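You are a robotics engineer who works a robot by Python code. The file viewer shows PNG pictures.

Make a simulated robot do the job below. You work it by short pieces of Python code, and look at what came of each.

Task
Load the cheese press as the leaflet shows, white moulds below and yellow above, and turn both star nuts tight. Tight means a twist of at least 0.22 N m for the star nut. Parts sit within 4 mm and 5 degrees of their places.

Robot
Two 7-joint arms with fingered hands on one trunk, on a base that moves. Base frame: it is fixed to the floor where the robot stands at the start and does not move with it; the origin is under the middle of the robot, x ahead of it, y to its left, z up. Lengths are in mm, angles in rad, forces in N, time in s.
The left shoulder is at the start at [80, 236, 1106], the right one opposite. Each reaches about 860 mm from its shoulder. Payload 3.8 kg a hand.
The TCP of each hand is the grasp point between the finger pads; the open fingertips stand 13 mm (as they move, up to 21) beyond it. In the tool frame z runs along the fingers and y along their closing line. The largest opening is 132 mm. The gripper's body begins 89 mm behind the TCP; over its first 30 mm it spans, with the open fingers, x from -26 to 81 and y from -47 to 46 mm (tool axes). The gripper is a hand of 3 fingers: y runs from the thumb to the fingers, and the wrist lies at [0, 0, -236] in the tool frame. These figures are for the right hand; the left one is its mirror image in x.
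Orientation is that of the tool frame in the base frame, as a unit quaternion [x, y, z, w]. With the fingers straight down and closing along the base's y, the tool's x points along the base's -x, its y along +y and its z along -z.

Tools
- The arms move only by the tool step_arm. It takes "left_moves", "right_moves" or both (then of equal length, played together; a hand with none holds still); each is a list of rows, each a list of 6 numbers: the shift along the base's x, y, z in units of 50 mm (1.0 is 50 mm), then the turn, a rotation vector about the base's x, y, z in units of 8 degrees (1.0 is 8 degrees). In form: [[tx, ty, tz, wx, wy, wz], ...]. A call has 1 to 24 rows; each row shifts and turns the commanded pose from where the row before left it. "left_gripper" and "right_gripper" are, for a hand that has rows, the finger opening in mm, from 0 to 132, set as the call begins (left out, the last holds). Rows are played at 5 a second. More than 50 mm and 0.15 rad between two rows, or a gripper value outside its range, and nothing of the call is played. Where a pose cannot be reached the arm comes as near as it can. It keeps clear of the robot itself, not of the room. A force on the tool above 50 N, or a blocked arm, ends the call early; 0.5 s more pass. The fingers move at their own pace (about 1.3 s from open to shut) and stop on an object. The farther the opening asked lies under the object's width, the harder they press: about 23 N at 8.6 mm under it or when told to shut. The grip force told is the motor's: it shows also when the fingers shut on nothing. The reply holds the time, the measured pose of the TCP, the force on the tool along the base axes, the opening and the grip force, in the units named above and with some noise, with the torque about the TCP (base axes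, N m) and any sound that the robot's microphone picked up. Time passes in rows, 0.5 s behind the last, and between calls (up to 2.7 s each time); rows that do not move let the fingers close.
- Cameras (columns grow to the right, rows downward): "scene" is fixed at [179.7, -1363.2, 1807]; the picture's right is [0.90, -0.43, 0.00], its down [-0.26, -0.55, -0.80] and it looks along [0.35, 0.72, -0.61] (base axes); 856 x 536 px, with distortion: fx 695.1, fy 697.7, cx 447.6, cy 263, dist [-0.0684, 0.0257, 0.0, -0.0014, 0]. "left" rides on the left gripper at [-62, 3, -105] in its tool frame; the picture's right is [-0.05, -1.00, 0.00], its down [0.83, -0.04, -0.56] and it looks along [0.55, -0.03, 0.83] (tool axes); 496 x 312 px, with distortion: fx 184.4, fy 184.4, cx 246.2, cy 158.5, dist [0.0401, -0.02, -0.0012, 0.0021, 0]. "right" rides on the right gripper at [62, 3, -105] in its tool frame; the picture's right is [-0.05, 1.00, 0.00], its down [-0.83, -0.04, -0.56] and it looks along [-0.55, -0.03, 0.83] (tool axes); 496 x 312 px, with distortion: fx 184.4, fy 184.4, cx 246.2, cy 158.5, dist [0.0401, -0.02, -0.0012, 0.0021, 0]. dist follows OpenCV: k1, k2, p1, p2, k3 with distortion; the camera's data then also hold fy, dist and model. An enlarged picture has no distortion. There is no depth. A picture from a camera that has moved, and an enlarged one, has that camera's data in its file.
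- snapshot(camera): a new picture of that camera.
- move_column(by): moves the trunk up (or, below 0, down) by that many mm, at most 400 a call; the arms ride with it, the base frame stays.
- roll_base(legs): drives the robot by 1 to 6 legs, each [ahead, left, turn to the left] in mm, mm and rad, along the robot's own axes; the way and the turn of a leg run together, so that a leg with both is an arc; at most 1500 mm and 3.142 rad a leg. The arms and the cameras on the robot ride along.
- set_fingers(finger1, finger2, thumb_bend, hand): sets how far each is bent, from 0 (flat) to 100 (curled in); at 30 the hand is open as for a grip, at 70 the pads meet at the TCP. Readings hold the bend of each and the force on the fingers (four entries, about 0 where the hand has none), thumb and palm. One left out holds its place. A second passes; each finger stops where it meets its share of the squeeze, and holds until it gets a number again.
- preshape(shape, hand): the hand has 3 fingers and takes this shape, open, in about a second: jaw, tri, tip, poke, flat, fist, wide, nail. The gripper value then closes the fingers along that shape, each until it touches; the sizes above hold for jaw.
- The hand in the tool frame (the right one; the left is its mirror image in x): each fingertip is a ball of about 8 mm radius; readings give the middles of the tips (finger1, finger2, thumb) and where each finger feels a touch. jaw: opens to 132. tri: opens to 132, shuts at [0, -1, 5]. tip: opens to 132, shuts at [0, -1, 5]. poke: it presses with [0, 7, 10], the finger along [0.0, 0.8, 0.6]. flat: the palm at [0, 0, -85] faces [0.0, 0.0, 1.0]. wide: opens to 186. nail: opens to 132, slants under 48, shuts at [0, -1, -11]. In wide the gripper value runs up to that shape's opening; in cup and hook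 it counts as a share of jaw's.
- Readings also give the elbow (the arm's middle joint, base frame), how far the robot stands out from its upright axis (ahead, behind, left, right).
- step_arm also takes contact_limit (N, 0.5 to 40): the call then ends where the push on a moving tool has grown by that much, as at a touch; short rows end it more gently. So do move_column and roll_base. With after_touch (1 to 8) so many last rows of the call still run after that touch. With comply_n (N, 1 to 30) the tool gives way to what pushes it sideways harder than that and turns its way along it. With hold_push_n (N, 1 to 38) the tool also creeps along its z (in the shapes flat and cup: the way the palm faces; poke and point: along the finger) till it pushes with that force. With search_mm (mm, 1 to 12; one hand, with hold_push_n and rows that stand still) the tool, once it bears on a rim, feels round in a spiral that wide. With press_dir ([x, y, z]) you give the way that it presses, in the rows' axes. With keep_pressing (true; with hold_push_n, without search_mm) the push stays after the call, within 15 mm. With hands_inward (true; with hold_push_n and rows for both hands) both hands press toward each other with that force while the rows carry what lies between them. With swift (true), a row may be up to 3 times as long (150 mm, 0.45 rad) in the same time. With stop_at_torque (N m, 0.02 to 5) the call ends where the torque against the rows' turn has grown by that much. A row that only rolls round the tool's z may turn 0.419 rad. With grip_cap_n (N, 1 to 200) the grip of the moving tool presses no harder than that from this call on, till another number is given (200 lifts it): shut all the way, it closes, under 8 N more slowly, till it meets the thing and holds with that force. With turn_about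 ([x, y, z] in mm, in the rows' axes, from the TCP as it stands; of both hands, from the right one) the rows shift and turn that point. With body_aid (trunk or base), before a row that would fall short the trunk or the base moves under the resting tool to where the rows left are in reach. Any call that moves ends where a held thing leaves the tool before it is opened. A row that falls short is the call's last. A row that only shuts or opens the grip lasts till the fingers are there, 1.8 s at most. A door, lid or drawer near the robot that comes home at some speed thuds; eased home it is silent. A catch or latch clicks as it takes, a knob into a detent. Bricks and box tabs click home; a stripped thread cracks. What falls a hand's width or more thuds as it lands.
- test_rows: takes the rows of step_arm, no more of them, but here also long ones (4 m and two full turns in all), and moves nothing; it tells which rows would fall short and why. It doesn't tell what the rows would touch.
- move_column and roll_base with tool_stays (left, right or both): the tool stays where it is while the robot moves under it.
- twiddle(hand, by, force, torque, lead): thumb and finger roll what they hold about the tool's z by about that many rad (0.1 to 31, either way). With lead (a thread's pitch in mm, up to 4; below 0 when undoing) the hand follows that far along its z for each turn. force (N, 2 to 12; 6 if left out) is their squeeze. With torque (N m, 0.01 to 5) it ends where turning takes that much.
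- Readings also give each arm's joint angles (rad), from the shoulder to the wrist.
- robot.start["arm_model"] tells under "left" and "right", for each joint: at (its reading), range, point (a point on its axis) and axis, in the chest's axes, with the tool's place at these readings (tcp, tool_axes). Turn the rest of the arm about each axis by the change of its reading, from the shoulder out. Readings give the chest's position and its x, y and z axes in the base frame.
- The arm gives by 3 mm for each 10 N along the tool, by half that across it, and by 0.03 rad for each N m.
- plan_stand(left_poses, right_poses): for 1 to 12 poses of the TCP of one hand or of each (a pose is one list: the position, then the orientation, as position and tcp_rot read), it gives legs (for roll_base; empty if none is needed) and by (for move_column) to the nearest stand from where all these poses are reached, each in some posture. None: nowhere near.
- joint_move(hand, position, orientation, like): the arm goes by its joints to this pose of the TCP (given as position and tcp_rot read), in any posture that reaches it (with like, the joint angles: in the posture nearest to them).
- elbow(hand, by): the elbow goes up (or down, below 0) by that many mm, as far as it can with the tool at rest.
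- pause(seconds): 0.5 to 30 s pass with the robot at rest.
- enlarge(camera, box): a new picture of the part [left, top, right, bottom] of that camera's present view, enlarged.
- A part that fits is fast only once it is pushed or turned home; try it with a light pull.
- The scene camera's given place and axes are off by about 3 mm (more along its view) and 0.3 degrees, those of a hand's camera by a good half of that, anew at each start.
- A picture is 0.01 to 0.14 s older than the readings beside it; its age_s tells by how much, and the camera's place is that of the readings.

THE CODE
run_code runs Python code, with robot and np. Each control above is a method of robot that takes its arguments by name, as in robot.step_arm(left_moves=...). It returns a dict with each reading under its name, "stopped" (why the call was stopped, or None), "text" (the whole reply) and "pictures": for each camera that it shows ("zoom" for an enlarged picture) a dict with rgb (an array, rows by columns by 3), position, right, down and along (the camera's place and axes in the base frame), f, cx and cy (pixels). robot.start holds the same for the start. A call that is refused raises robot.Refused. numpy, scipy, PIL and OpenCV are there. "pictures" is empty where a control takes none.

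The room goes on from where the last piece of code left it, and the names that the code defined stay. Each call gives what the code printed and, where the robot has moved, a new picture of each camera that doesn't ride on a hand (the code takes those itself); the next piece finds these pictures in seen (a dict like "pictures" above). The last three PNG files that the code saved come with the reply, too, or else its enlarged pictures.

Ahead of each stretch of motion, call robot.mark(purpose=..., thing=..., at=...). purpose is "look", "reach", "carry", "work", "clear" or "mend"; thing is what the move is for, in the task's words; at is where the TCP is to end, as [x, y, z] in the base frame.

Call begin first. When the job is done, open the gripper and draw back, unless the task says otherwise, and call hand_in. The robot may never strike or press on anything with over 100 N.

Request:
begin()

```text
The code runs in /workdir/runs/start0.
time: 0.0
left_position: [484.8, 147.1, 986.5]
left_tcp_rot: [-0.001, 1.0, 0.0, 0.0]
left_contact_force: [-0.2, -0.3, 0.5]
left_moment: [0.02, 0.01, 0.0]
left_finger_gap: 132.0
left_grasp_force: 0.0
left_shape: jaw
left_bend: [30.0, 30.0, 30.0]
left_finger forces: [0.0, 0.0, 0.0, 0.0, 0.1, 0.0]
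left_fingertips: [[-11.6, 74.1, 5.0], [11.9, 73.4, 5.3], [-0.3, -75.7, 4.2]]
left_joint angles: [1.765, 1.0, -0.84, 1.805, -1.482, 1.93, -0.358]
left_elbow: [357.7, 396.0, 1117.6]
right_position: [333.2, -167.2, 1249.8]
right_tcp_rot: [0.0, 1.0, 0.0, 0.0]
right_contact_force: [-0.3, 0.7, 0.3]
right_moment: [-0.03, 0.0, 0.02]
right_finger_gap: 131.8
right_grasp_force: 0.0
right_shape: jaw
right_bend: [30.0, 30.0, 30.0]
right_finger forces: [0.0, 0.0, 0.0, 0.0, 0.0, 0.1]
right_fingertips: [[11.9, 73.9, 5.6], [-11.8, 73.8, 5.1], [0.6, -74.3, 4.1]]
right_joint angles: [2.794, 1.264, -1.382, 1.728, 2.433, -2.011, -0.291]
right_elbow: [239.0, -411.3, 1340.6]
trunk travel left (down, up): [-400.0, 82.0]
robot x, y, heading: [-0.5, 2.4, 0.002]
stands out: [572.0, 280.0, 470.0, 477.0]
chest position: [34.5, 0.8, 1101.4]
chest axes: [[0.9148, 0.0, -0.4039], [0.0, 1.0, 0.0], [0.4039, 0.0, 0.9148]]
at 0 s; pictures: scene
```

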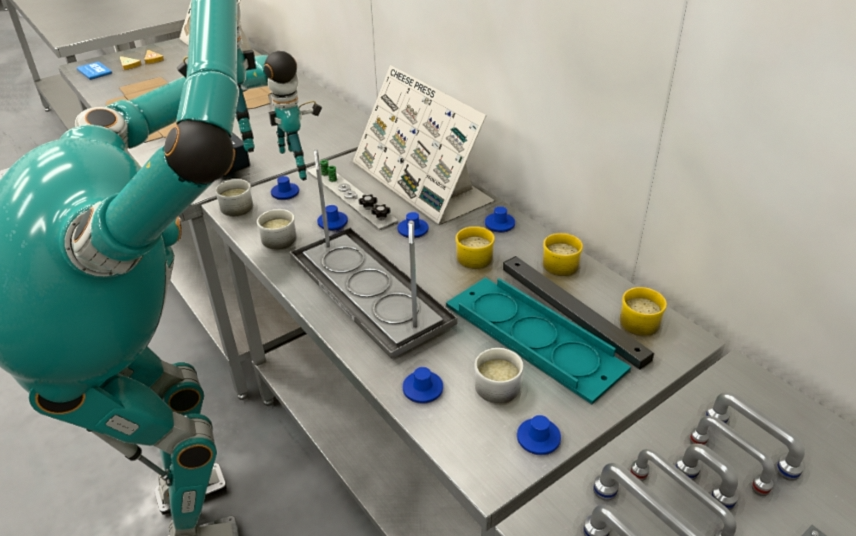

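```python
print(robot.start.keys())
from PIL import Image
import json
def save(p,name):
    Image.fromarray(np.asarray(p['rgb']).astype('uint8')).save(name)
r=robot.enlarge(camera='scene',box=[345,55,495,230])
print(r['pictures']['zoom']['rgb'].shape, r['pictures']['zoom'].keys())
save(r['pictures']['zoom'],'leaf.png')
print({k:v for k,v in r['pictures']['zoom'].items() if k!='rgb'})
print({k:v for k,v in robot.start['pictures']['scene'].items() if k!='rgb'})
print(robot.start['arm_model'])
```

```text
dict_keys(['stopped', 'text', 'time', 'left_position', 'left_tcp_rot', 'left_contact_force', 'left_moment', 'left_finger_gap', 'left_grasp_force', 'left_shape', 'left_bend', 'left_finger forces', 'left_fingertips', 'left_joint angles', 'left_elbow', 'right_position', 'right_tcp_rot', 'right_contact_force', 'right_moment', 'right_finger_gap', 'right_grasp_force', 'right_shape', 'right_bend', 'right_finger forces', 'right_fingertips', 'right_joint angles', 'right_elbow', 'trunk travel left (down, up)', 'robot x, y, heading', 'stands out', 'chest position', 'chest axes', 'pictures', 'arm_model'])
(537, 856, 3) dict_keys(['position', 'right', 'down', 'along', 'f', 'cx', 'cy', 'age_s', 'rgb'])
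{'position': array([  179.7, -1363.2,  1807. ]), 'right': array([ 0.9005, -0.4348,  0.    ]), 'down': array([-0.2632, -0.5452, -0.7959]), 'along': array([ 0.3461,  0.7168, -0.6054]), 'f': 2122.0, 'cx': 512.5, 'cy': 636.9, 'age_s': 0.07}
{'position': array([  179.7, -1363.2,  1807. ]), 'right': array([ 0.9005, -0.4348,  0.    ]), 'down': array([-0.2632, -0.5452, -0.7959]), 'along': array([ 0.3461,  0.7168, -0.6054]), 'f': 695.1, 'cx': 447.6, 'cy': 263.0, 'fy': 697.7, 'dist': array([-0.0684,  0.0257,  0.    , -0.0014,  0.    ]), 'model': 'radial', 'age_s': 0.07}
{'left': {'at': [1.76488, 0.9992, -0.84003, 1.80519, -1.48091, 1.92999, -0.35692], 'range': [[-1.15192, 2.96706], [-0.40143, 2.56563], [-2.56563, 2.56563], [0.03491, 2.51327], [-2.86234, 2.86234], [-2.00713, 2.00713], [-3.00197, 3.00197]], 'point': [[20.0, 173.9, 0.0], [40.0, 235.7, 23.2], [112.7, 291.0, 55.3], [292.2, 397.2, 146.2], [331.2, 324.9, 202.7], [363.1, 147.4, 294.5], [385.3, 147.4, 244.2]], 'axis': [[0.0, -0.9553, -0.2955], [-0.1929, -0.29, 0.9374], [-0.751, -0.5712, -0.3313], [0.5652, -0.2966, -0.7698], [-0.1577, 0.8771, -0.4538], [0.8572, 0.3497, 0.3781], [-0.4036, 0.0001, 0.9149]], 'slides': [False, False, False, False, False, False, False], 'tcp': [458.5, 147.4, 78.3], 'tool_axes': [[-0.9149, -0.0004, -0.4036], [-0.0003, 1.0, -0.0002], [0.4036, -0.0001, -0.9149]]}, 'right': {'at': [2.79427, 1.26344, -1.38195, 1.72735, 2.43351, -2.0101, -0.29182], 'range': [[-1.15192, 2.96706], [-0.40143, 2.56563], [-2.56563, 2.56563], [0.03491, 2.51327], [-2.86234, 2.86234], [-2.00713, 2.00713], [-3.00197, 3.00197]], 'point': [[20.0, -173.9, 0.0], [26.9, -231.2, 37.8], [45.7, -291.8, 110.9], [92.5, -410.0, 299.7], [104.9, -342.2, 371.7], [118.4, -166.8, 471.8], [140.6, -166.8, 421.5]], 'axis': [[0.0, -0.9553, 0.2955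], [0.9403, -0.1006, -0.3252], [0.1943, -0.6259, 0.7553], [-0.976, -0.0464, 0.2126], [0.0665, 0.8666, 0.4946], [0.8762, -0.2878, 0.3866], [0.4038, 0.0005, -0.9149]], 'slides': [False, False, False, False, False, False, False], 'tcp': [213.8, -166.7, 255.5], 'tool_axes': [[-0.9149, 0.0002, -0.4038], [0.0, 1.0, 0.0005], [0.4038, 0.0005, -0.9149]]}}
at 0 s; pictures: leaf.png
```

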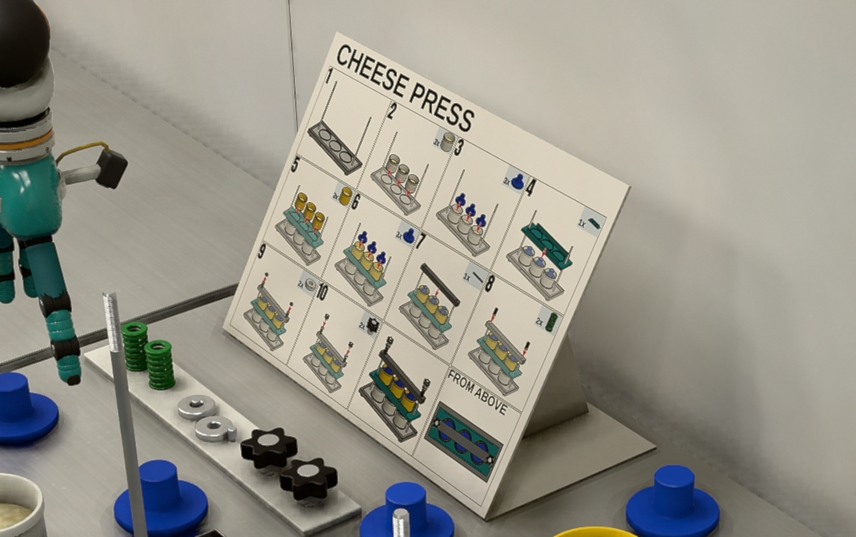

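```python
for i,b in enumerate([[350,70,460,140],[370,110,490,185],[350,135,470,225]]):
    r=robot.enlarge(camera='scene',box=b)
    save(r['pictures']['zoom'],f'leaf{i}.png')
```

```text
at 0 s; pictures: leaf0.png, leaf1.png, leaf2.png
```

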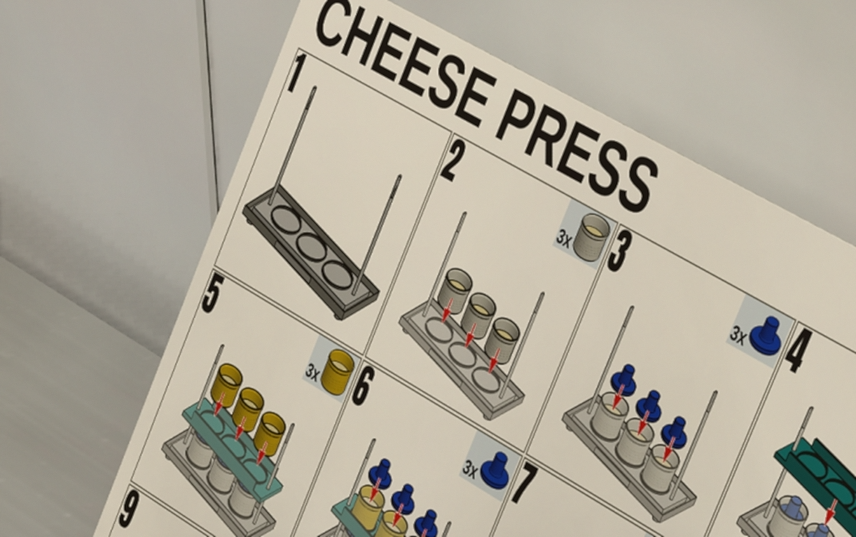

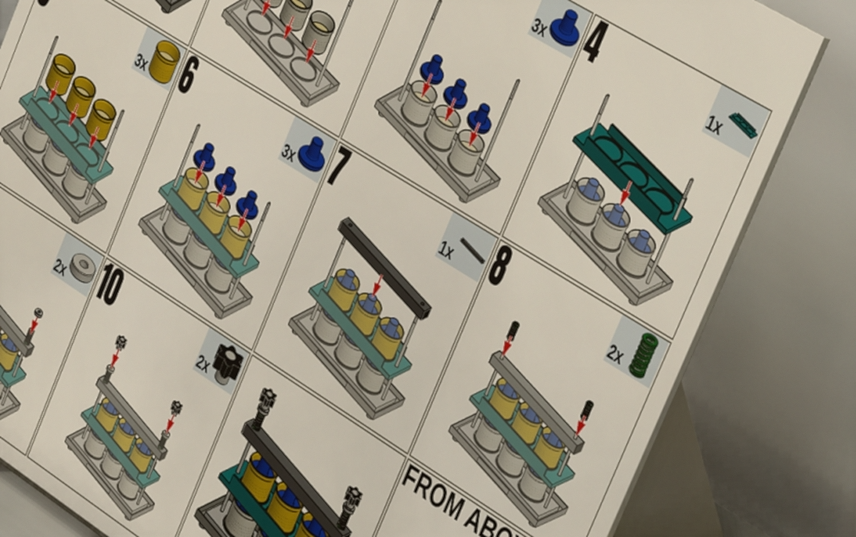

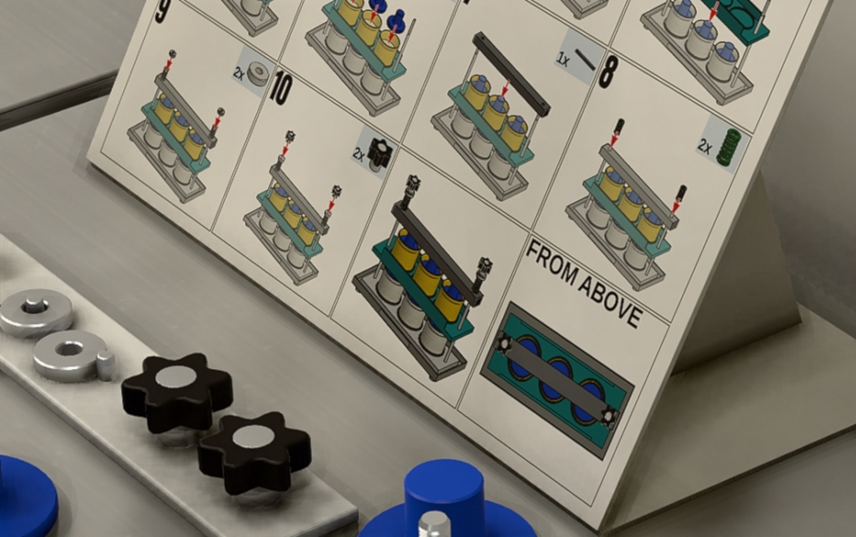

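```python
for i,b in enumerate([[200,140,440,290],[270,205,510,365],[430,190,690,470]]):
    r=robot.enlarge(camera='scene',box=b)
    save(r['pictures']['zoom'],f'p{i}.png')
```

```text
at 0 s; pictures: p0.png, p1.png, p2.png
```

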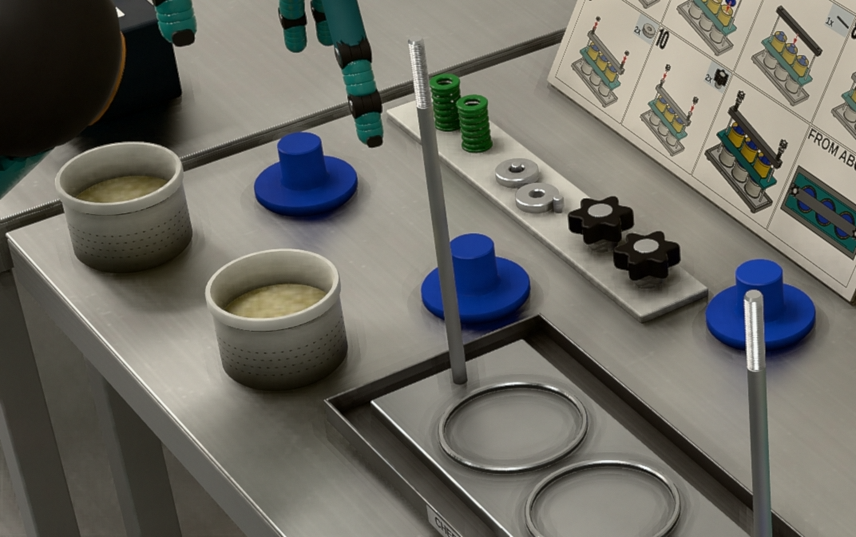

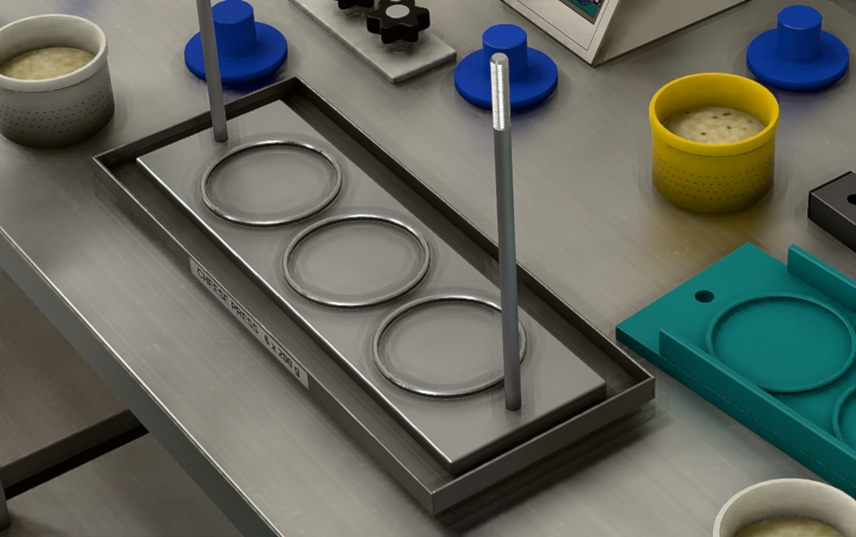

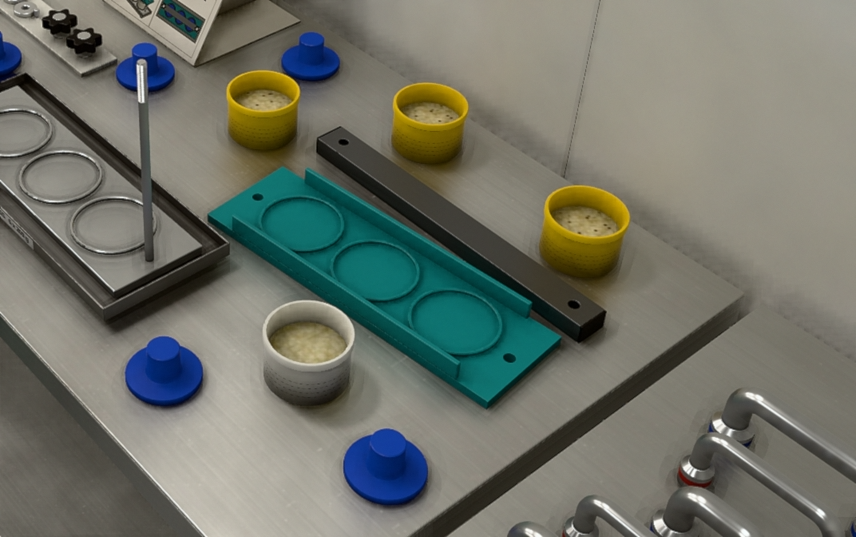

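```python
import cv2
P0={}
for c in ['left','right','scene']:
    r=robot.snapshot(camera=c)
    P0[c]=r['pictures'][c]
    print({k:v for k,v in P0[c].items() if k!='rgb'})
def up(p,name,s=2):
    im=Image.fromarray(np.asarray(p['rgb']).astype('uint8'))
    im.resize((im.width*s,im.height*s),Image.LANCZOS).save(name)
up(P0['left'],'l.png');up(P0['right'],'r.png')
```

```text
{'position': array([ 545.9,  150.7, 1092.2]), 'right': array([ 5.210e-02, -9.986e-01,  5.000e-04]), 'down': array([-0.8302, -0.043 ,  0.5559]), 'along': array([-0.5551, -0.0294, -0.8312]), 'f': 184.4, 'cx': 246.2, 'cy': 158.5, 'fy': 184.4, 'dist': array([ 0.0401, -0.02  , -0.0012,  0.0021,  0.    ]), 'model': 'radial', 'age_s': 0.05}
{'position': array([ 271.1, -164.5, 1351.9]), 'right': array([ 5.110e-02,  9.987e-01, -7.000e-04]), 'down': array([ 0.8305, -0.0421,  0.5555]), 'along': array([ 0.5548, -0.029 , -0.8315]), 'f': 184.4, 'cx': 246.2, 'cy': 158.5, 'fy': 184.4, 'dist': array([ 0.0401, -0.02  , -0.0012,  0.0021,  0.    ]), 'model': 'radial', 'age_s': 0.043}
{'position': array([  179.7, -1363.2,  1807. ]), 'right': array([ 0.9005, -0.4348,  0.    ]), 'down': array([-0.2632, -0.5452, -0.7959]), 'along': array([ 0.3461,  0.7168, -0.6054]), 'f': 695.1, 'cx': 447.6, 'cy': 263.0, 'fy': 697.7, 'dist': array([-0.0684,  0.0257,  0.    , -0.0014,  0.    ]), 'model': 'radial', 'age_s': 0.07}
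at 0 s; pictures: l.png, r.png
```

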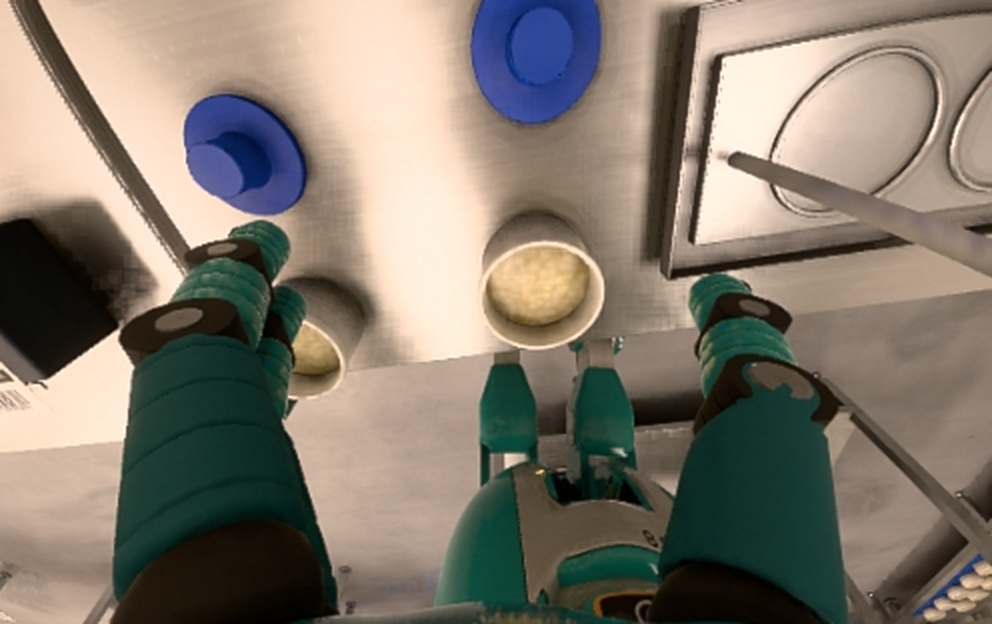

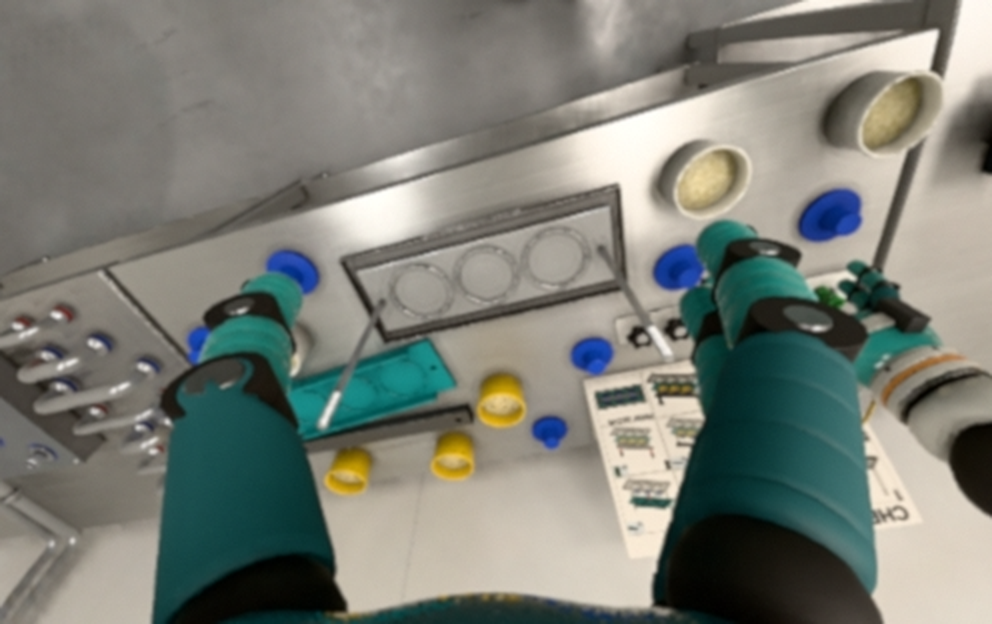

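```python
from scipy.spatial.transform import Rotation as Rot
from scipy.optimize import least_squares
from PIL import ImageDraw
np.set_printoptions(precision=1,suppress=True,linewidth=160)
def camR(p):
    R=np.array([p['right'],p['down'],p['along']],float)
    U,S,Vt=np.linalg.svd(R); return U@Vt
def K(p): return np.array([[p['f'],0,p['cx']],[0,p.get('fy',p['f']),p['cy']],[0,0,1.]])
def D(p): return np.array(p.get('dist',np.zeros(5)),float)
def ray(p,u,v):
    n=cv2.undistortPointsIter(np.array([[[u,v]]],float),K(p),D(p),None,None,(cv2.TERM_CRITERIA_COUNT|cv2.TERM_CRITERIA_EPS,50,1e-9))[0,0]
    d=camR(p).T@np.array([n[0],n[1],1.]); return np.array(p['position'],float),d/np.linalg.norm(d)
def proj(p,X):
    X=np.atleast_2d(np.array(X,float)); c=(X-np.array(p['position']))@camR(p).T
    return cv2.projectPoints(c,np.zeros(3),np.zeros(3),K(p),D(p))[0][:,0,:]
def onz(p,u,v,z):
    o,d=ray(p,u,v); return o+d*(z-o[2])/d[2]
def tri(obs):
    A=np.zeros((3,3));b=np.zeros(3);rs=[]
    for p,u,v in obs:
        o,d=ray(p,u,v);M=np.eye(3)-np.outer(d,d);A+=M;b+=M@o;rs.append((o,M))
    X=np.linalg.solve(A,b); return X,[round(float(np.linalg.norm(M@(X-o))),1) for o,M in rs]
Z={}
def zoom(cam,box,name,sv=True):
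    p=robot.enlarge(camera=cam,box=[int(x) for x in box])['pictures']['zoom']; Z[name]=p
    if sv: save(p,name+'.png')
    return p
a=zoom('right',[160,80,350,200],'r_press')
b=zoom('left',[320,0,496,150],'l_press')
c=zoom('right',[130,150,310,260],'r_yel')
print(a['rgb'].shape,a['f'],b['f'])
```

```text
(312, 496, 3) 481.7 371.0
at 0 s; pictures: r_press.png, l_press.png, r_yel.png
```

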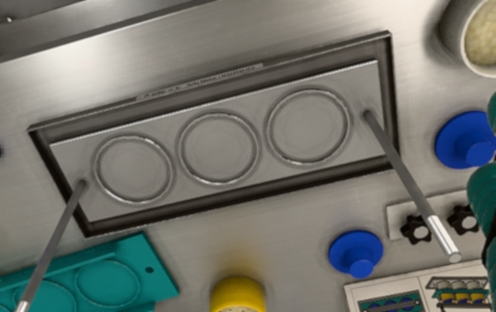

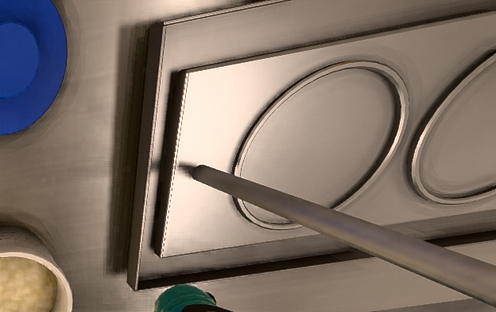

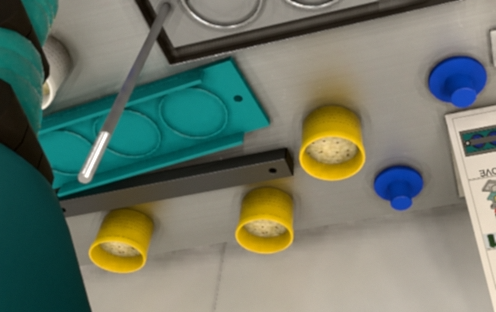

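```python
p0=zoom('scene',[200,140,440,290],'p0',False);p1=zoom('scene',[270,205,510,365],'p1',False);p2=zoom('scene',[430,190,690,470],'p2',False)
rp=Z['r_press'];lp=Z['l_press'];ry=Z['r_yel']
print('NL',tri([(p1,137,160),(rp,377,60),(lp,161,256)]))
print('FL',tri([(p1,281,99),(lp,186,70)]))
print('FR',tri([(p1,607,385),(rp,90,221)]))
print('NR',tri([(p1,452,463),(rp,50,144)]))
print('rodL base',tri([(p1,221,138),(rp,367,114),(lp,199,172)]))
print('rodR base',tri([(p1,513,406),(rp,82,183)]))
print('rodL top',tri([(p0,416,43),(rp,455,257)]))
print('rodR top',tri([(p1,499,58),(ry,85,178)]))
print('tray hole',tri([(p2,258,197),(ry,238,98)]))
print('bar hole',tri([(p2,343,142),(ry,273,170)]))
print('Y1 rim',tri([(p2,263,94),(ry,333,157)]))
print('Y2 rim',tri([(p2,430,106),(ry,264,234)]))
print('Y3 rim',tri([(p2,587,211),(ry,118,254)]))
print('B top',tri([(p2,311,39),(ry,401,203)]))
print('B top',tri([(p2,145,49),(ry,463,97)]))
zoom('scene',[205,170,310,255],'s_w12');zoom('scene',[300,150,405,235],'s_small');zoom('scene',[390,335,575,460],'s_w3')
```

```text
NL (array([444.5,  -9.4, 823.6]), [5.2, 2.4, 3.3])
FL (array([561.8,  15.4, 823.2]), [4.3, 4.3])
FR (array([ 647.7, -370.2,  819.6]), [1.3, 1.3])
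NR (array([ 530.5, -394.7,  820.7]), [2.7, 2.7])
rodL base (array([506.2, -13.3, 825.3]), [4.6, 1.4, 3.7])
rodR base (array([ 584.7, -366.4,  823.6]), [1.3, 1.3])
rodL top (array([ 511.8,   -6.8, 1077. ]), [0.5, 0.5])
rodR top (array([ 584.8, -365.6, 1083.3]), [1.4, 1.4])
tray hole (array([ 751.4, -305.1,  805.4]), [1.7, 1.7])
bar hole (array([ 888.9, -268.6,  817.4]), [0.9, 0.9])
Y1 rim (array([ 826.3, -174.6,  850.5]), [0.2, 0.2])
Y2 rim (array([ 997.2, -291.4,  853.3]), [0.6, 0.6])
Y3 rim (array([1039.8, -539.3,  855.3]), [2.5, 2.5])
B top (array([953. , -71.9, 836.1]), [0.5, 0.5])
B top (array([740.6,   3.9, 834.1]), [2.3, 2.3])
at 0 s; pictures: s_w12.png, s_small.png, s_w3.png
```

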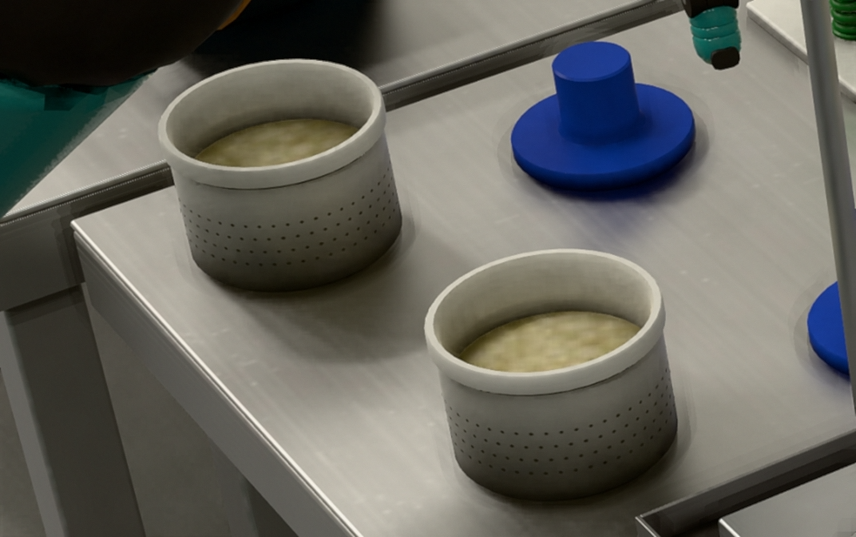

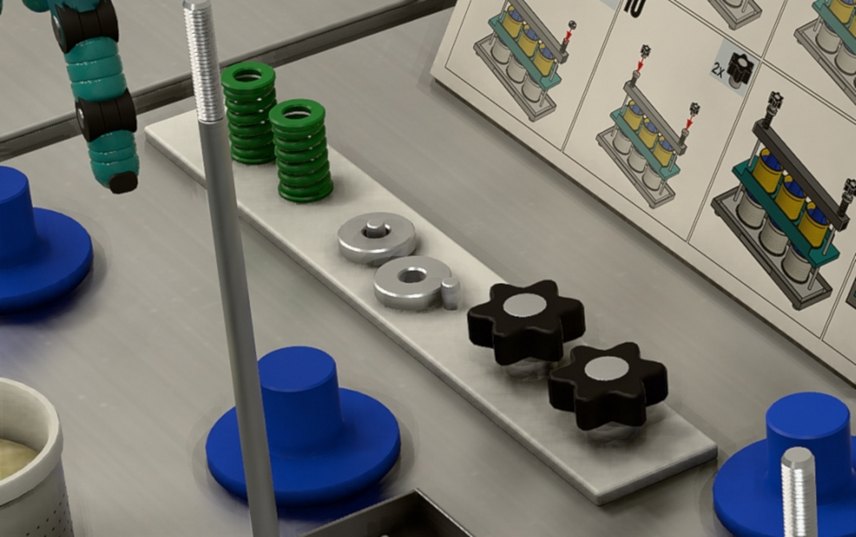

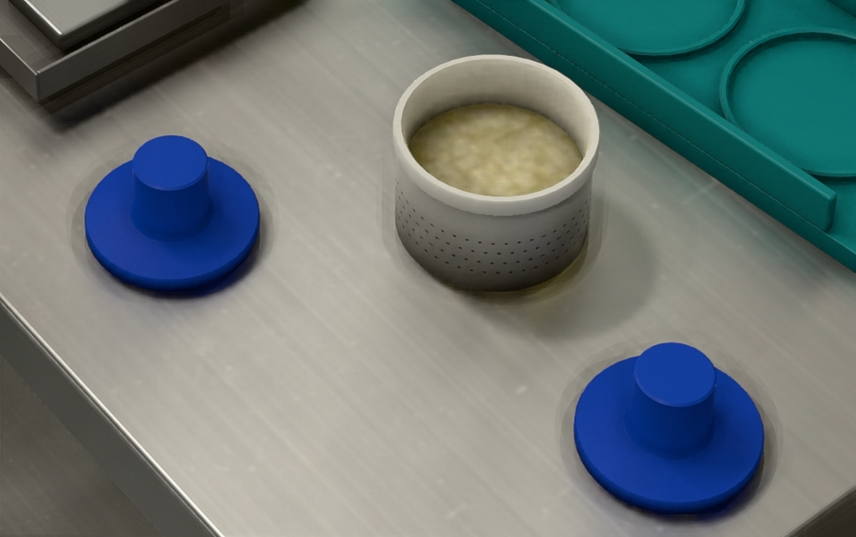

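```python
np.set_printoptions(precision=2,suppress=True,linewidth=160)
for i in range(4):
    r=robot.snapshot(camera='right'); p=r['pictures']['right']
    print(p['position'],np.round(p['along'],4).tolist(),r.get('right_position'),r.get('right_tcp_rot'))
print(r['text']); print(r.keys())
for k in ['r_press','r_yel','l_press']: print(Z[k]['position'],Z[k]['along'].tolist())
zoom('scene',[440,250,560,345],'s_trayL');zoom('scene',[540,320,665,410],'s_trayR');zoom('scene',[380,205,450,250],'s_rodR')
```

```text
[ 271.1 -164.5 1351.9] [0.5548, -0.029, -0.8315] None None
[ 271.1 -164.5 1351.9] [0.5548, -0.029, -0.8315] None None
[ 271.1 -164.5 1351.9] [0.5548, -0.029, -0.8315] None None
[ 271.1 -164.5 1351.9] [0.5548, -0.029, -0.8315] None None
taken
dict_keys(['stopped', 'text', 'taken', 'pictures'])
[ 271.1 -164.5 1351.9] [0.5548, -0.029, -0.8315]
[ 271.1 -164.5 1351.9] [0.5548, -0.029, -0.8315]
[ 545.9  150.7 1092.2] [-0.5551, -0.0294, -0.8312]
at 0 s; pictures: s_trayL.png, s_trayR.png, s_rodR.png
```

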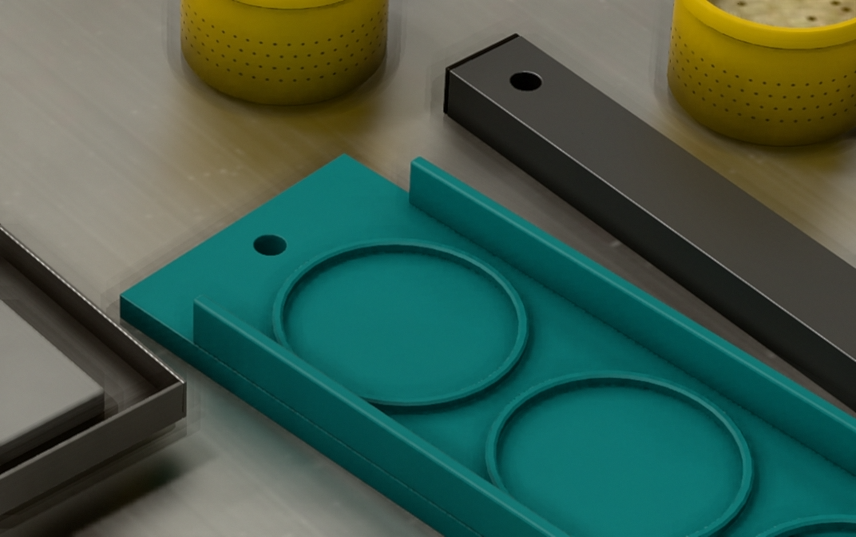

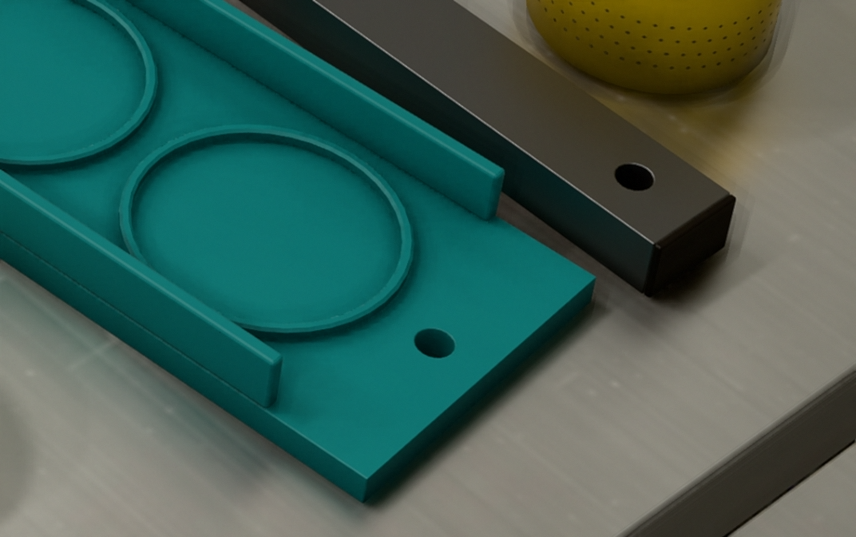

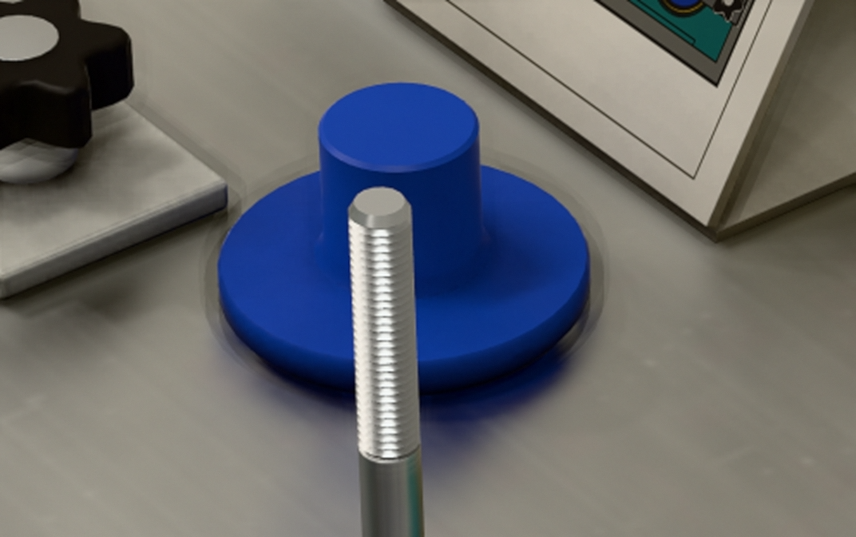

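```python
from scipy.ndimage import map_coordinates, gaussian_filter
def base_pic(cam): return robot.snapshot(camera=cam)['pictures'][cam]
def zoomat(cam,X,R,bp=None,minw=None):
    bp=bp or base_pic(cam)
    H,W=bp['rgb'].shape[:2]
    X=np.array(X,float)
    pts=[X+R*np.array(v) for v in [(1,0,0),(-1,0,0),(0,1,0),(0,-1,0),(.7,.7,0),(-.7,.7,0),(.7,-.7,0),(-.7,-.7,0)]]
    uv=proj(bp,pts); lo=uv.min(0);hi=uv.max(0); c=(lo+hi)/2
    w=max(hi[0]-lo[0],(hi[1]-lo[1])*W/H,minw or W/7); h=w*H/W
    box=[max(0,c[0]-w/2),max(0,c[1]-h/2),min(W,c[0]+w/2),min(H,c[1]+h/2)]
    return robot.enlarge(camera=cam,box=[int(round(x)) for x in box])['pictures']['zoom']
def circ(c,r,a): return np.stack([c[0]+r*np.cos(a),c[1]+r*np.sin(a),np.full_like(a,c[2])],1)
def fitcirc(p,c,r,search=(10,5,3),angs=None,fixr=False,sign=0,sig=1.0,n=120):
    img=gaussian_filter(np.asarray(p['rgb'],float),(sig,sig,0)); H,W=img.shape[:2]
    c=np.array(c,float); a=np.linspace(0,2*np.pi,n,endpoint=False) if angs is None else np.asarray(angs,float)
    for s in search:
        uv=proj(p,circ(c,r,a)); t=proj(p,circ(c,r,a+1e-3))-uv; nr=np.stack([t[:,1],-t[:,0]],1); nr/=np.linalg.norm(nr,axis=1)[:,None]
        out=proj(p,circ(c,r+.1,a))-uv; nr*=np.sign((out*nr).sum(1))[:,None]
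        ds=np.arange(-s,s+.01,.25); P=uv[:,None,:]+ds[None,:,None]*nr[:,None,:]
        v=np.stack([map_coordinates(img[...,k],[P[...,1],P[...,0]],order=1,mode='nearest') for k in range(3)],-1)
        g=np.gradient(v,axis=1)
        sc=np.linalg.norm(g,axis=-1) if sign==0 else sign*g.sum(-1)/1.7
        sc=sc*np.exp(-.5*(ds/(s*1.2))**2)[None]
        i=sc.argmax(1); E=P[np.arange(len(a)),i]; st=sc.max(1)
        ok=(i>0)&(i<len(ds)-1)&(st>.25)&(E[:,0]>1)&(E[:,0]<W-2)&(E[:,1]>1)&(E[:,1]<H-2)
        E=E[ok];nn=nr[ok];aa=a[ok]
        def res(q):
            rr=r if fixr else q[2]
            return ((proj(p,circ([q[0],q[1],c[2]],rr,aa))-E)*nn).sum(1)
        sol=least_squares(res,[c[0],c[1],r],loss='cauchy',f_scale=.6)
        c[:2]=sol.x[:2]; r=r if fixr else sol.x[2]
    e=res(sol.x); inl=np.abs(e)<1
    return dict(c=c.copy(),r=r,E=E,inl=inl,q=inl.sum()/len(a),p=p)
def draw(p,circs=(),pts=(),s=1,lines=()):
    im=Image.fromarray(np.asarray(p['rgb']).astype('uint8'))
    if s!=1: im=im.resize((int(im.width*s),int(im.height*s)),Image.LANCZOS)
    d=ImageDraw.Draw(im)
    for c,r in circs:
        for u,v in (proj(p,circ(c,r,np.linspace(0,2*np.pi,48,endpoint=False)))+.5)*s-.5: d.ellipse([u-.7,v-.7,u+.7,v+.7],fill=(255,0,0))
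    for X in pts:
        u,v=(proj(p,X)[0]+.5)*s-.5; d.line([u-5,v,u+5,v],fill=(255,0,255));d.line([u,v-5,u,v+5],fill=(255,0,255))
    for A,B in lines:
        for u,v in (proj(p,np.linspace(A,B,30))+.5)*s-.5: d.ellipse([u-.7,v-.7,u+.7,v+.7],fill=(255,0,0))
    return im
def sheet(ims,name,cols=3,w=496):
    ims=[i.resize((w,int(i.height*w/i.width)),Image.LANCZOS) for i in ims]; h=max(i.height for i in ims)
    S=Image.new('RGB',(cols*w,h*((len(ims)+cols-1)//cols)))
    for k,i in enumerate(ims): S.paste(i,((k%cols)*w,(k//cols)*h))
    S.save(name)
sw=Z['s_w12'];ss=Z['s_small'];s3=Z['s_w3']
G={}
G['W1']=onz(sw,272,117,853);G['W2']=onz(sw,545,314,853);G['W3']=onz(s3,496,128,853)
G['Y1']=onz(p2,263,94,853);G['Y2']=onz(p2,430,106,853);G['Y3']=onz(p2,587,211,853)
G['B1']=onz(sw,592,61,835);G['B2']=onz(ss,297,368,835);G['B3']=onz(p2,145,49,835);G['B4']=onz(p2,311,39,835);G['B5']=onz(s3,170,162,835);G['B6']=onz(s3,675,373,835)
OBS={}
ims=[]
for k,X in G.items():
    r0=44 if k[0]!='B' else 15
    p=zoomat('scene',X,r0*1.5,P0['scene'])
    f=fitcirc(p,X,r0 if k[0]=='B' else 40.5,search=(8,4,2.5))
    OBS[k,'s']=f
    print(k,X,f['c'],round(f['r'],2),round(f['q'],2))
    ims.append(draw(p,[(f['c'],f['r'])]))
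sheet(ims[:6],'a.png');sheet(ims[6:],'b.png')
```

```text
W1 [353.28 307.96 853.  ] [353.25 311.05 853.  ] 42.48 0.82
W2 [418.36 110.98 853.  ] [418.37 113.38 853.  ] 42.49 0.99
W3 [ 673.86 -564.19  853.  ] [ 674.62 -562.93  853.  ] 42.6 0.85
Y1 [ 824.35 -177.95  853.  ] [ 826.87 -173.7   853.  ] 40.65 0.75
Y2 [ 998.26 -290.39  853.  ] [1000.99 -286.63  853.  ] 41.82 0.63
Y3 [1045.12 -535.05  853.  ] [1045.04 -534.73  853.  ] 42.47 0.82
B1 [492.49 326.15 835.  ] [491.95 326.   835.  ] 17.03 0.94
B2 [566.98 127.06 835.  ] [565.81 127.2  835.  ] 16.98 0.81
B3 [742.62   5.32 835.  ] [741.14   4.26 835.  ] 17.02 0.97
B4 [954.52 -69.74 835.  ] [955.36 -69.73 835.  ] 17.02 0.98
B5 [ 540.95 -503.94  835.  ] [ 540.86 -504.12  835.  ] 17.03 0.97
B6 [ 681.39 -705.36  835.  ] [ 681.18 -705.81  835.  ] 17.06 0.92
at 0 s; pictures: a.png, b.png
```

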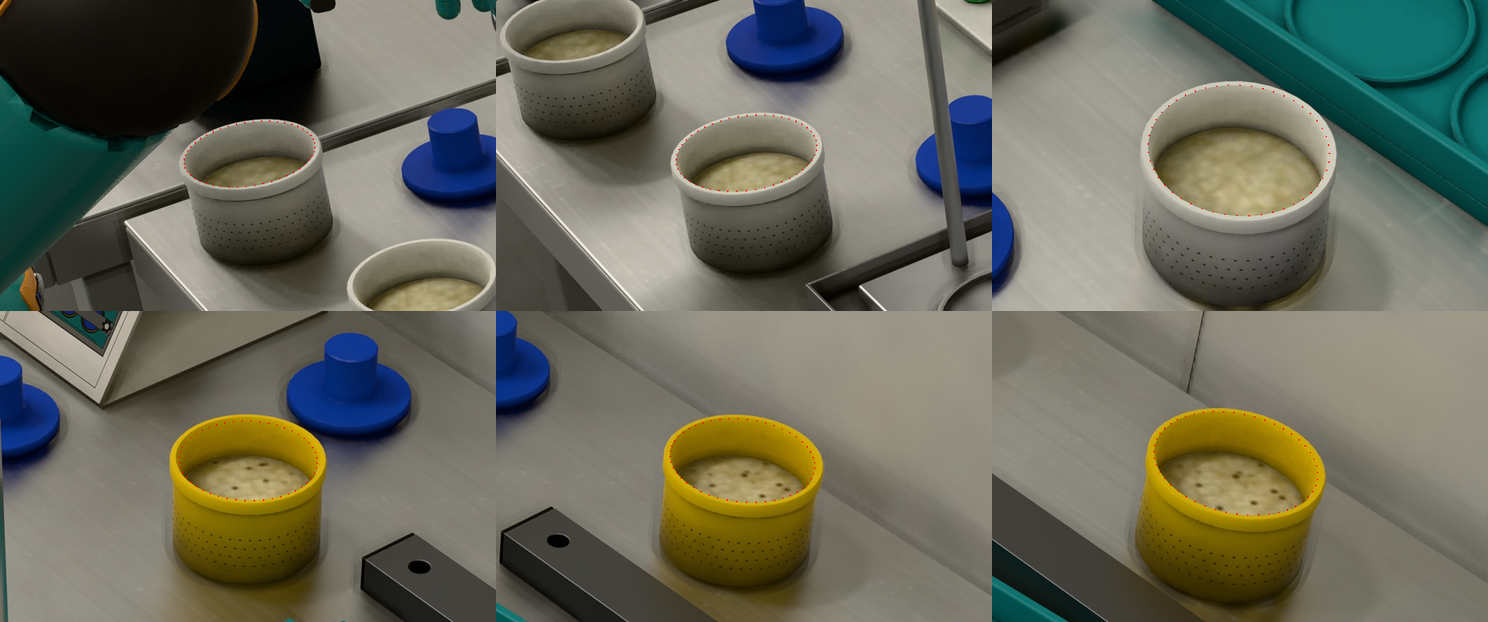

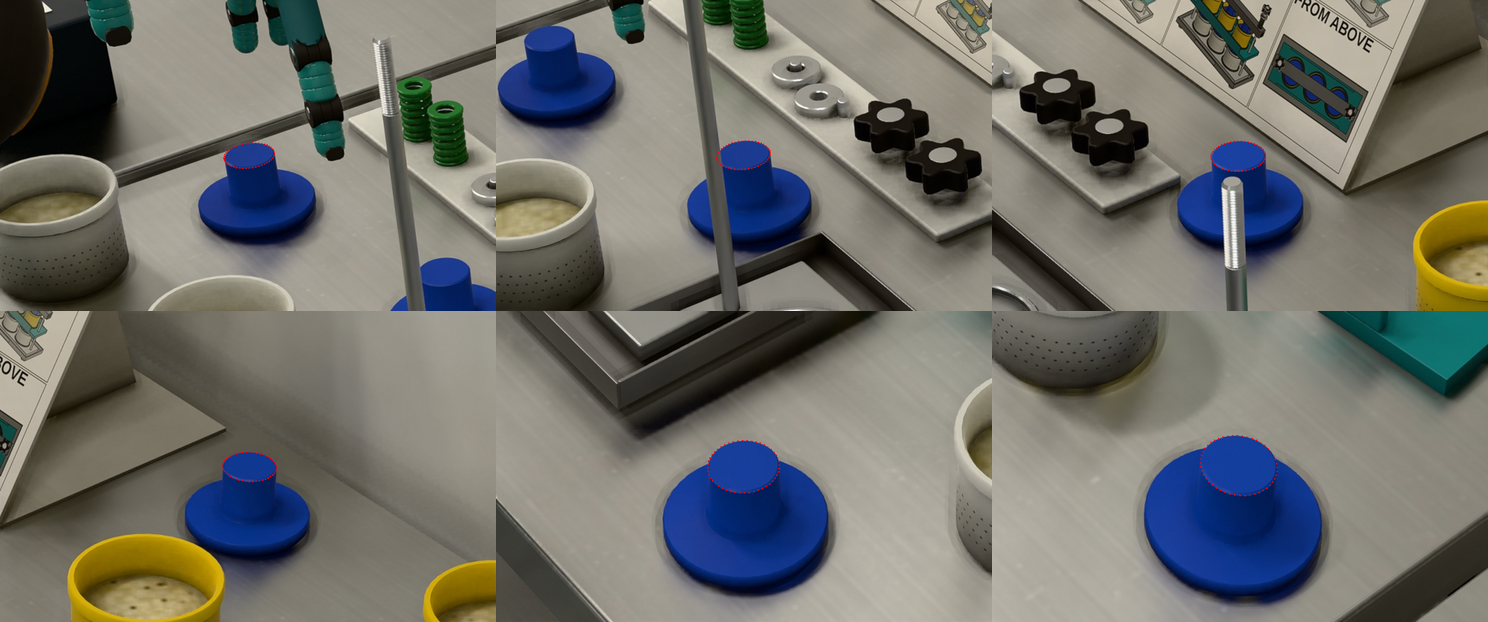

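```python
def edges(img,p,c,r,a,s,sign=0):
    H,W=img.shape[:2]
    uv=proj(p,circ(c,r,a)); t=proj(p,circ(c,r,a+1e-3))-uv; nr=np.stack([t[:,1],-t[:,0]],1); nr/=np.linalg.norm(nr,axis=1)[:,None]
    out=proj(p,circ(c,r+.1,a))-uv; nr*=np.sign((out*nr).sum(1))[:,None]
    ds=np.arange(-s,s+.01,.25); P=uv[:,None,:]+ds[None,:,None]*nr[:,None,:]
    v=np.stack([map_coordinates(img[...,k],[P[...,1],P[...,0]],order=3,mode='nearest',prefilter=False) for k in range(3)],-1)
    g=np.gradient(v,axis=1)
    sc=np.linalg.norm(g,axis=-1) if sign==0 else sign*g.sum(-1)/1.7
    sc=sc*np.exp(-.5*(ds/(s*1.5))**2)[None]
    i=sc.argmax(1); E=P[np.arange(len(a)),i]; st=sc.max(1)
    ok=(i>0)&(i<len(ds)-1)&(st>.2)&(E[:,0]>1)&(E[:,0]<W-2)&(E[:,1]>1)&(E[:,1]<H-2)
    return E[ok],nr[ok],a[ok]
def arcs(p,c,kind):
    a0=np.arctan2(*(np.array(p['position'])[:2]-c[:2])[::-1])
    if kind=='all': return np.linspace(0,2*np.pi,100,endpoint=False)
    if kind=='near': return a0+np.linspace(-1.3,1.3,50)
    if kind=='far': return a0+np.pi+np.linspace(-1.55,1.55,60)
    if kind=='sides': return np.r_[a0+np.linspace(1.1,1.7,15),a0-np.linspace(1.1,1.7,15)]
    return a0+np.array(kind)
def fitmodel(p,c,model,free=(),search=(6,3,2),sig=.8,coarse=0,freez=False):
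    # model: list of [dz,r,kind]; free: list of (index,0|1)
    img=gaussian_filter(np.asarray(p['rgb'],float),(sig,sig,0)); c=np.array(c,float); model=[list(m) for m in model]
    if coarse:
        im2=gaussian_filter(np.asarray(p['rgb'],float),(1.5,1.5,0)); gy,gx=np.gradient(im2,axis=(0,1))
        pts=[];nrs=[]
        for m in model:
            a=arcs(p,c,m[2]);cc=c+[0,0,m[0]];uv=proj(p,circ(cc,m[1],a));t=proj(p,circ(cc,m[1],a+1e-3))-uv;nr=np.stack([t[:,1],-t[:,0]],1);nr/=np.linalg.norm(nr,axis=1)[:,None]
            pts.append(circ(cc,m[1],a));nrs.append(nr)
        pts=np.vstack(pts);nrs=np.vstack(nrs);best=(-1,None);H,W=img.shape[:2]
        st=max(.4,coarse/14)
        for dx in np.arange(-coarse,coarse+.01,st):
            for dy in np.arange(-coarse,coarse+.01,st):
                uv=np.round(proj(p,pts+[dx,dy,0])).astype(int);ok=(uv[:,0]>=0)&(uv[:,0]<W)&(uv[:,1]>=0)&(uv[:,1]<H);u=uv[ok]
                g=gx[u[:,1],u[:,0]]*nrs[ok,0,None]+gy[u[:,1],u[:,0]]*nrs[ok,1,None]
                s=np.sqrt(np.linalg.norm(g,axis=1)).sum()
                if s>best[0]: best=(s,(dx,dy))
        c[:2]+=best[1]
    for s in search:
        dat=[edges(img,p,c+[0,0,m[0]],m[1],arcs(p,c,m[2]),s,m[3] if len(m)>3 else 0) for m in model]
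        def unpack(q):
            mm=[list(m) for m in model]
            for (i,j),v in zip(free,q[3:]): mm[i][j]=v
            return np.array([q[0],q[1],q[2] if freez else c[2]]),mm
        def res(q):
            cc,mm=unpack(q)
            return np.concatenate([((proj(p,circ(cc+[0,0,m[0]],m[1],a))-E)*n).sum(1) for m,(E,n,a) in zip(mm,dat) if len(a)])
        sol=least_squares(res,list(c)+[model[i][j] for i,j in free],loss='cauchy',f_scale=.5)
        c,model=unpack(sol.x)
    e=res(sol.x); tot=sum(len(arcs(p,c,m[2])) for m in model)
    return dict(c=c,model=model,q=(np.abs(e)<.8).sum()/tot,p=p)
def drawfit(f,s=1):
    p=f['p'];im=draw(p,s=s);d=ImageDraw.Draw(im)
    for m in f['model']:
        for u,v in (proj(p,circ(f['c']+[0,0,m[0]],m[1],arcs(p,f['c'],m[2])[::2]))+.5)*s-.5: d.ellipse([u-.8,v-.8,u+.8,v+.8],fill=(255,0,0))
    return im
MM=[[0,44.5,'far'],[0,40.5,'all'],[-57,42.5,'near']]
f=fitmodel(OBS['W3','s']['p'],G['W3'],MM,free=[(0,1),(1,1),(2,0),(2,1)],coarse=3)
print(f['c'],f['model'],f['q']); drawfit(f).save('a.png')
BM=[[0,17,'all'],[-30,39,'sides'],[-38,39,'near']]
f=fitmodel(OBS['B6','s']['p'],OBS['B6','s']['c'],[[0,17,'all'],[-30,39,np.r_[np.linspace(1.5,2.4,20),-np.linspace(1.5,2.4,20)]],[-38,39,'near']],free=[(0,1),(1,1),(1,0),(2,0)],search=(8,4,2))
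print(f['c'],[m[:2] for m in f['model']],f['q']); drawfit(f).save('b.png')
```

```text
[ 676.32 -562.99  853.  ] [[0, np.float64(44.10899592988614), 'far'], [0, np.float64(41.31870814261001), 'all'], [np.float64(-57.01289260105802), np.float64(44.844402120118744), 'near']] 0.5047619047619047
Traceback (most recent call last):
  File "code9", line 61, in <module>
    f=fitmodel(OBS['B6','s']['p'],OBS['B6','s']['c'],[[0,17,'all'],[-30,39,np.r_[np.linspace(1.5,2.4,20),-np.linspace(1.5,2.4,20)]],[-38,39,'near']],free=[(0,1),(1,1),(1,0),(2,0)],search=(8,4,2))
  File "code9", line 40, in fitmodel
    dat=[edges(img,p,c+[0,0,m[0]],m[1],arcs(p,c,m[2]),s,m[3] if len(m)>3 else 0) for m in model]
                                       ~~~~^^^^^^^^^^
  File "code9", line 16, in arcs
    if kind=='all': return np.linspace(0,2*np.pi,100,endpoint=False)
       ^^^^^^^^^^^
ValueError: The truth value of an array with more than one element is ambiguous. Use a.any() or a.all()
at 0 s; pictures: a.png
```

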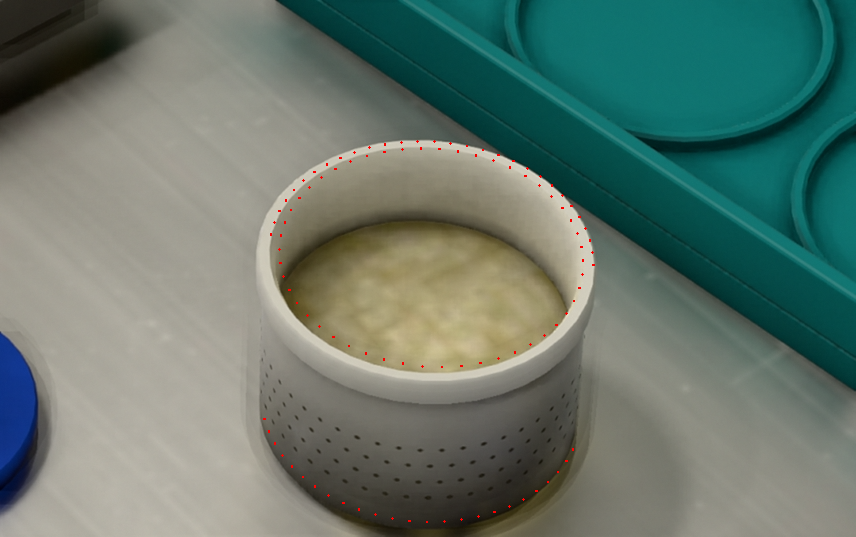

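```python
_arcs=arcs
def arcs(p,c,kind):
    a0=np.arctan2(*(np.array(p['position'])[:2]-c[:2])[::-1])
    if not isinstance(kind,str): return a0+np.array(kind)
    return _arcs(p,c,kind)
MM=[[0,46,'far'],[0,42.5,'all'],[-60,45,'near'],[-25,42.5,np.pi+np.linspace(-1,1,40)]]
f=fitmodel(OBS['W3','s']['p'],OBS['W3','s']['c'],MM,free=[(0,1),(1,1),(2,0),(2,1),(3,0)],search=(8,4,2))
print(f['c'],[np.round(m[:2],2) for m in f['model']],f['q']); drawfit(f).save('a.png')
BA=np.r_[np.linspace(1.5,2.4,20),-np.linspace(1.5,2.4,20)]
f=fitmodel(OBS['B6','s']['p'],OBS['B6','s']['c'],[[0,17,'all'],[-30,41,BA],[-38,41,'near']],free=[(0,1),(1,1),(1,0),(2,0)],search=(8,4,2))
print(f['c'],[np.round(m[:2],2) for m in f['model']],f['q']); drawfit(f).save('b.png')
```

```text
[ 674.73 -562.98  853.  ] [array([ 0. , 45.6]), array([ 0.  , 42.66]), array([-59.61,  44.29]), array([-25.44,  42.5 ])] 0.824
[ 681.17 -705.82  835.  ] [array([ 0.  , 17.06]), array([-25.51,  39.09]), array([-36.64,  41.  ])] 0.7315789473684211
at 0 s; pictures: a.png, b.png
```

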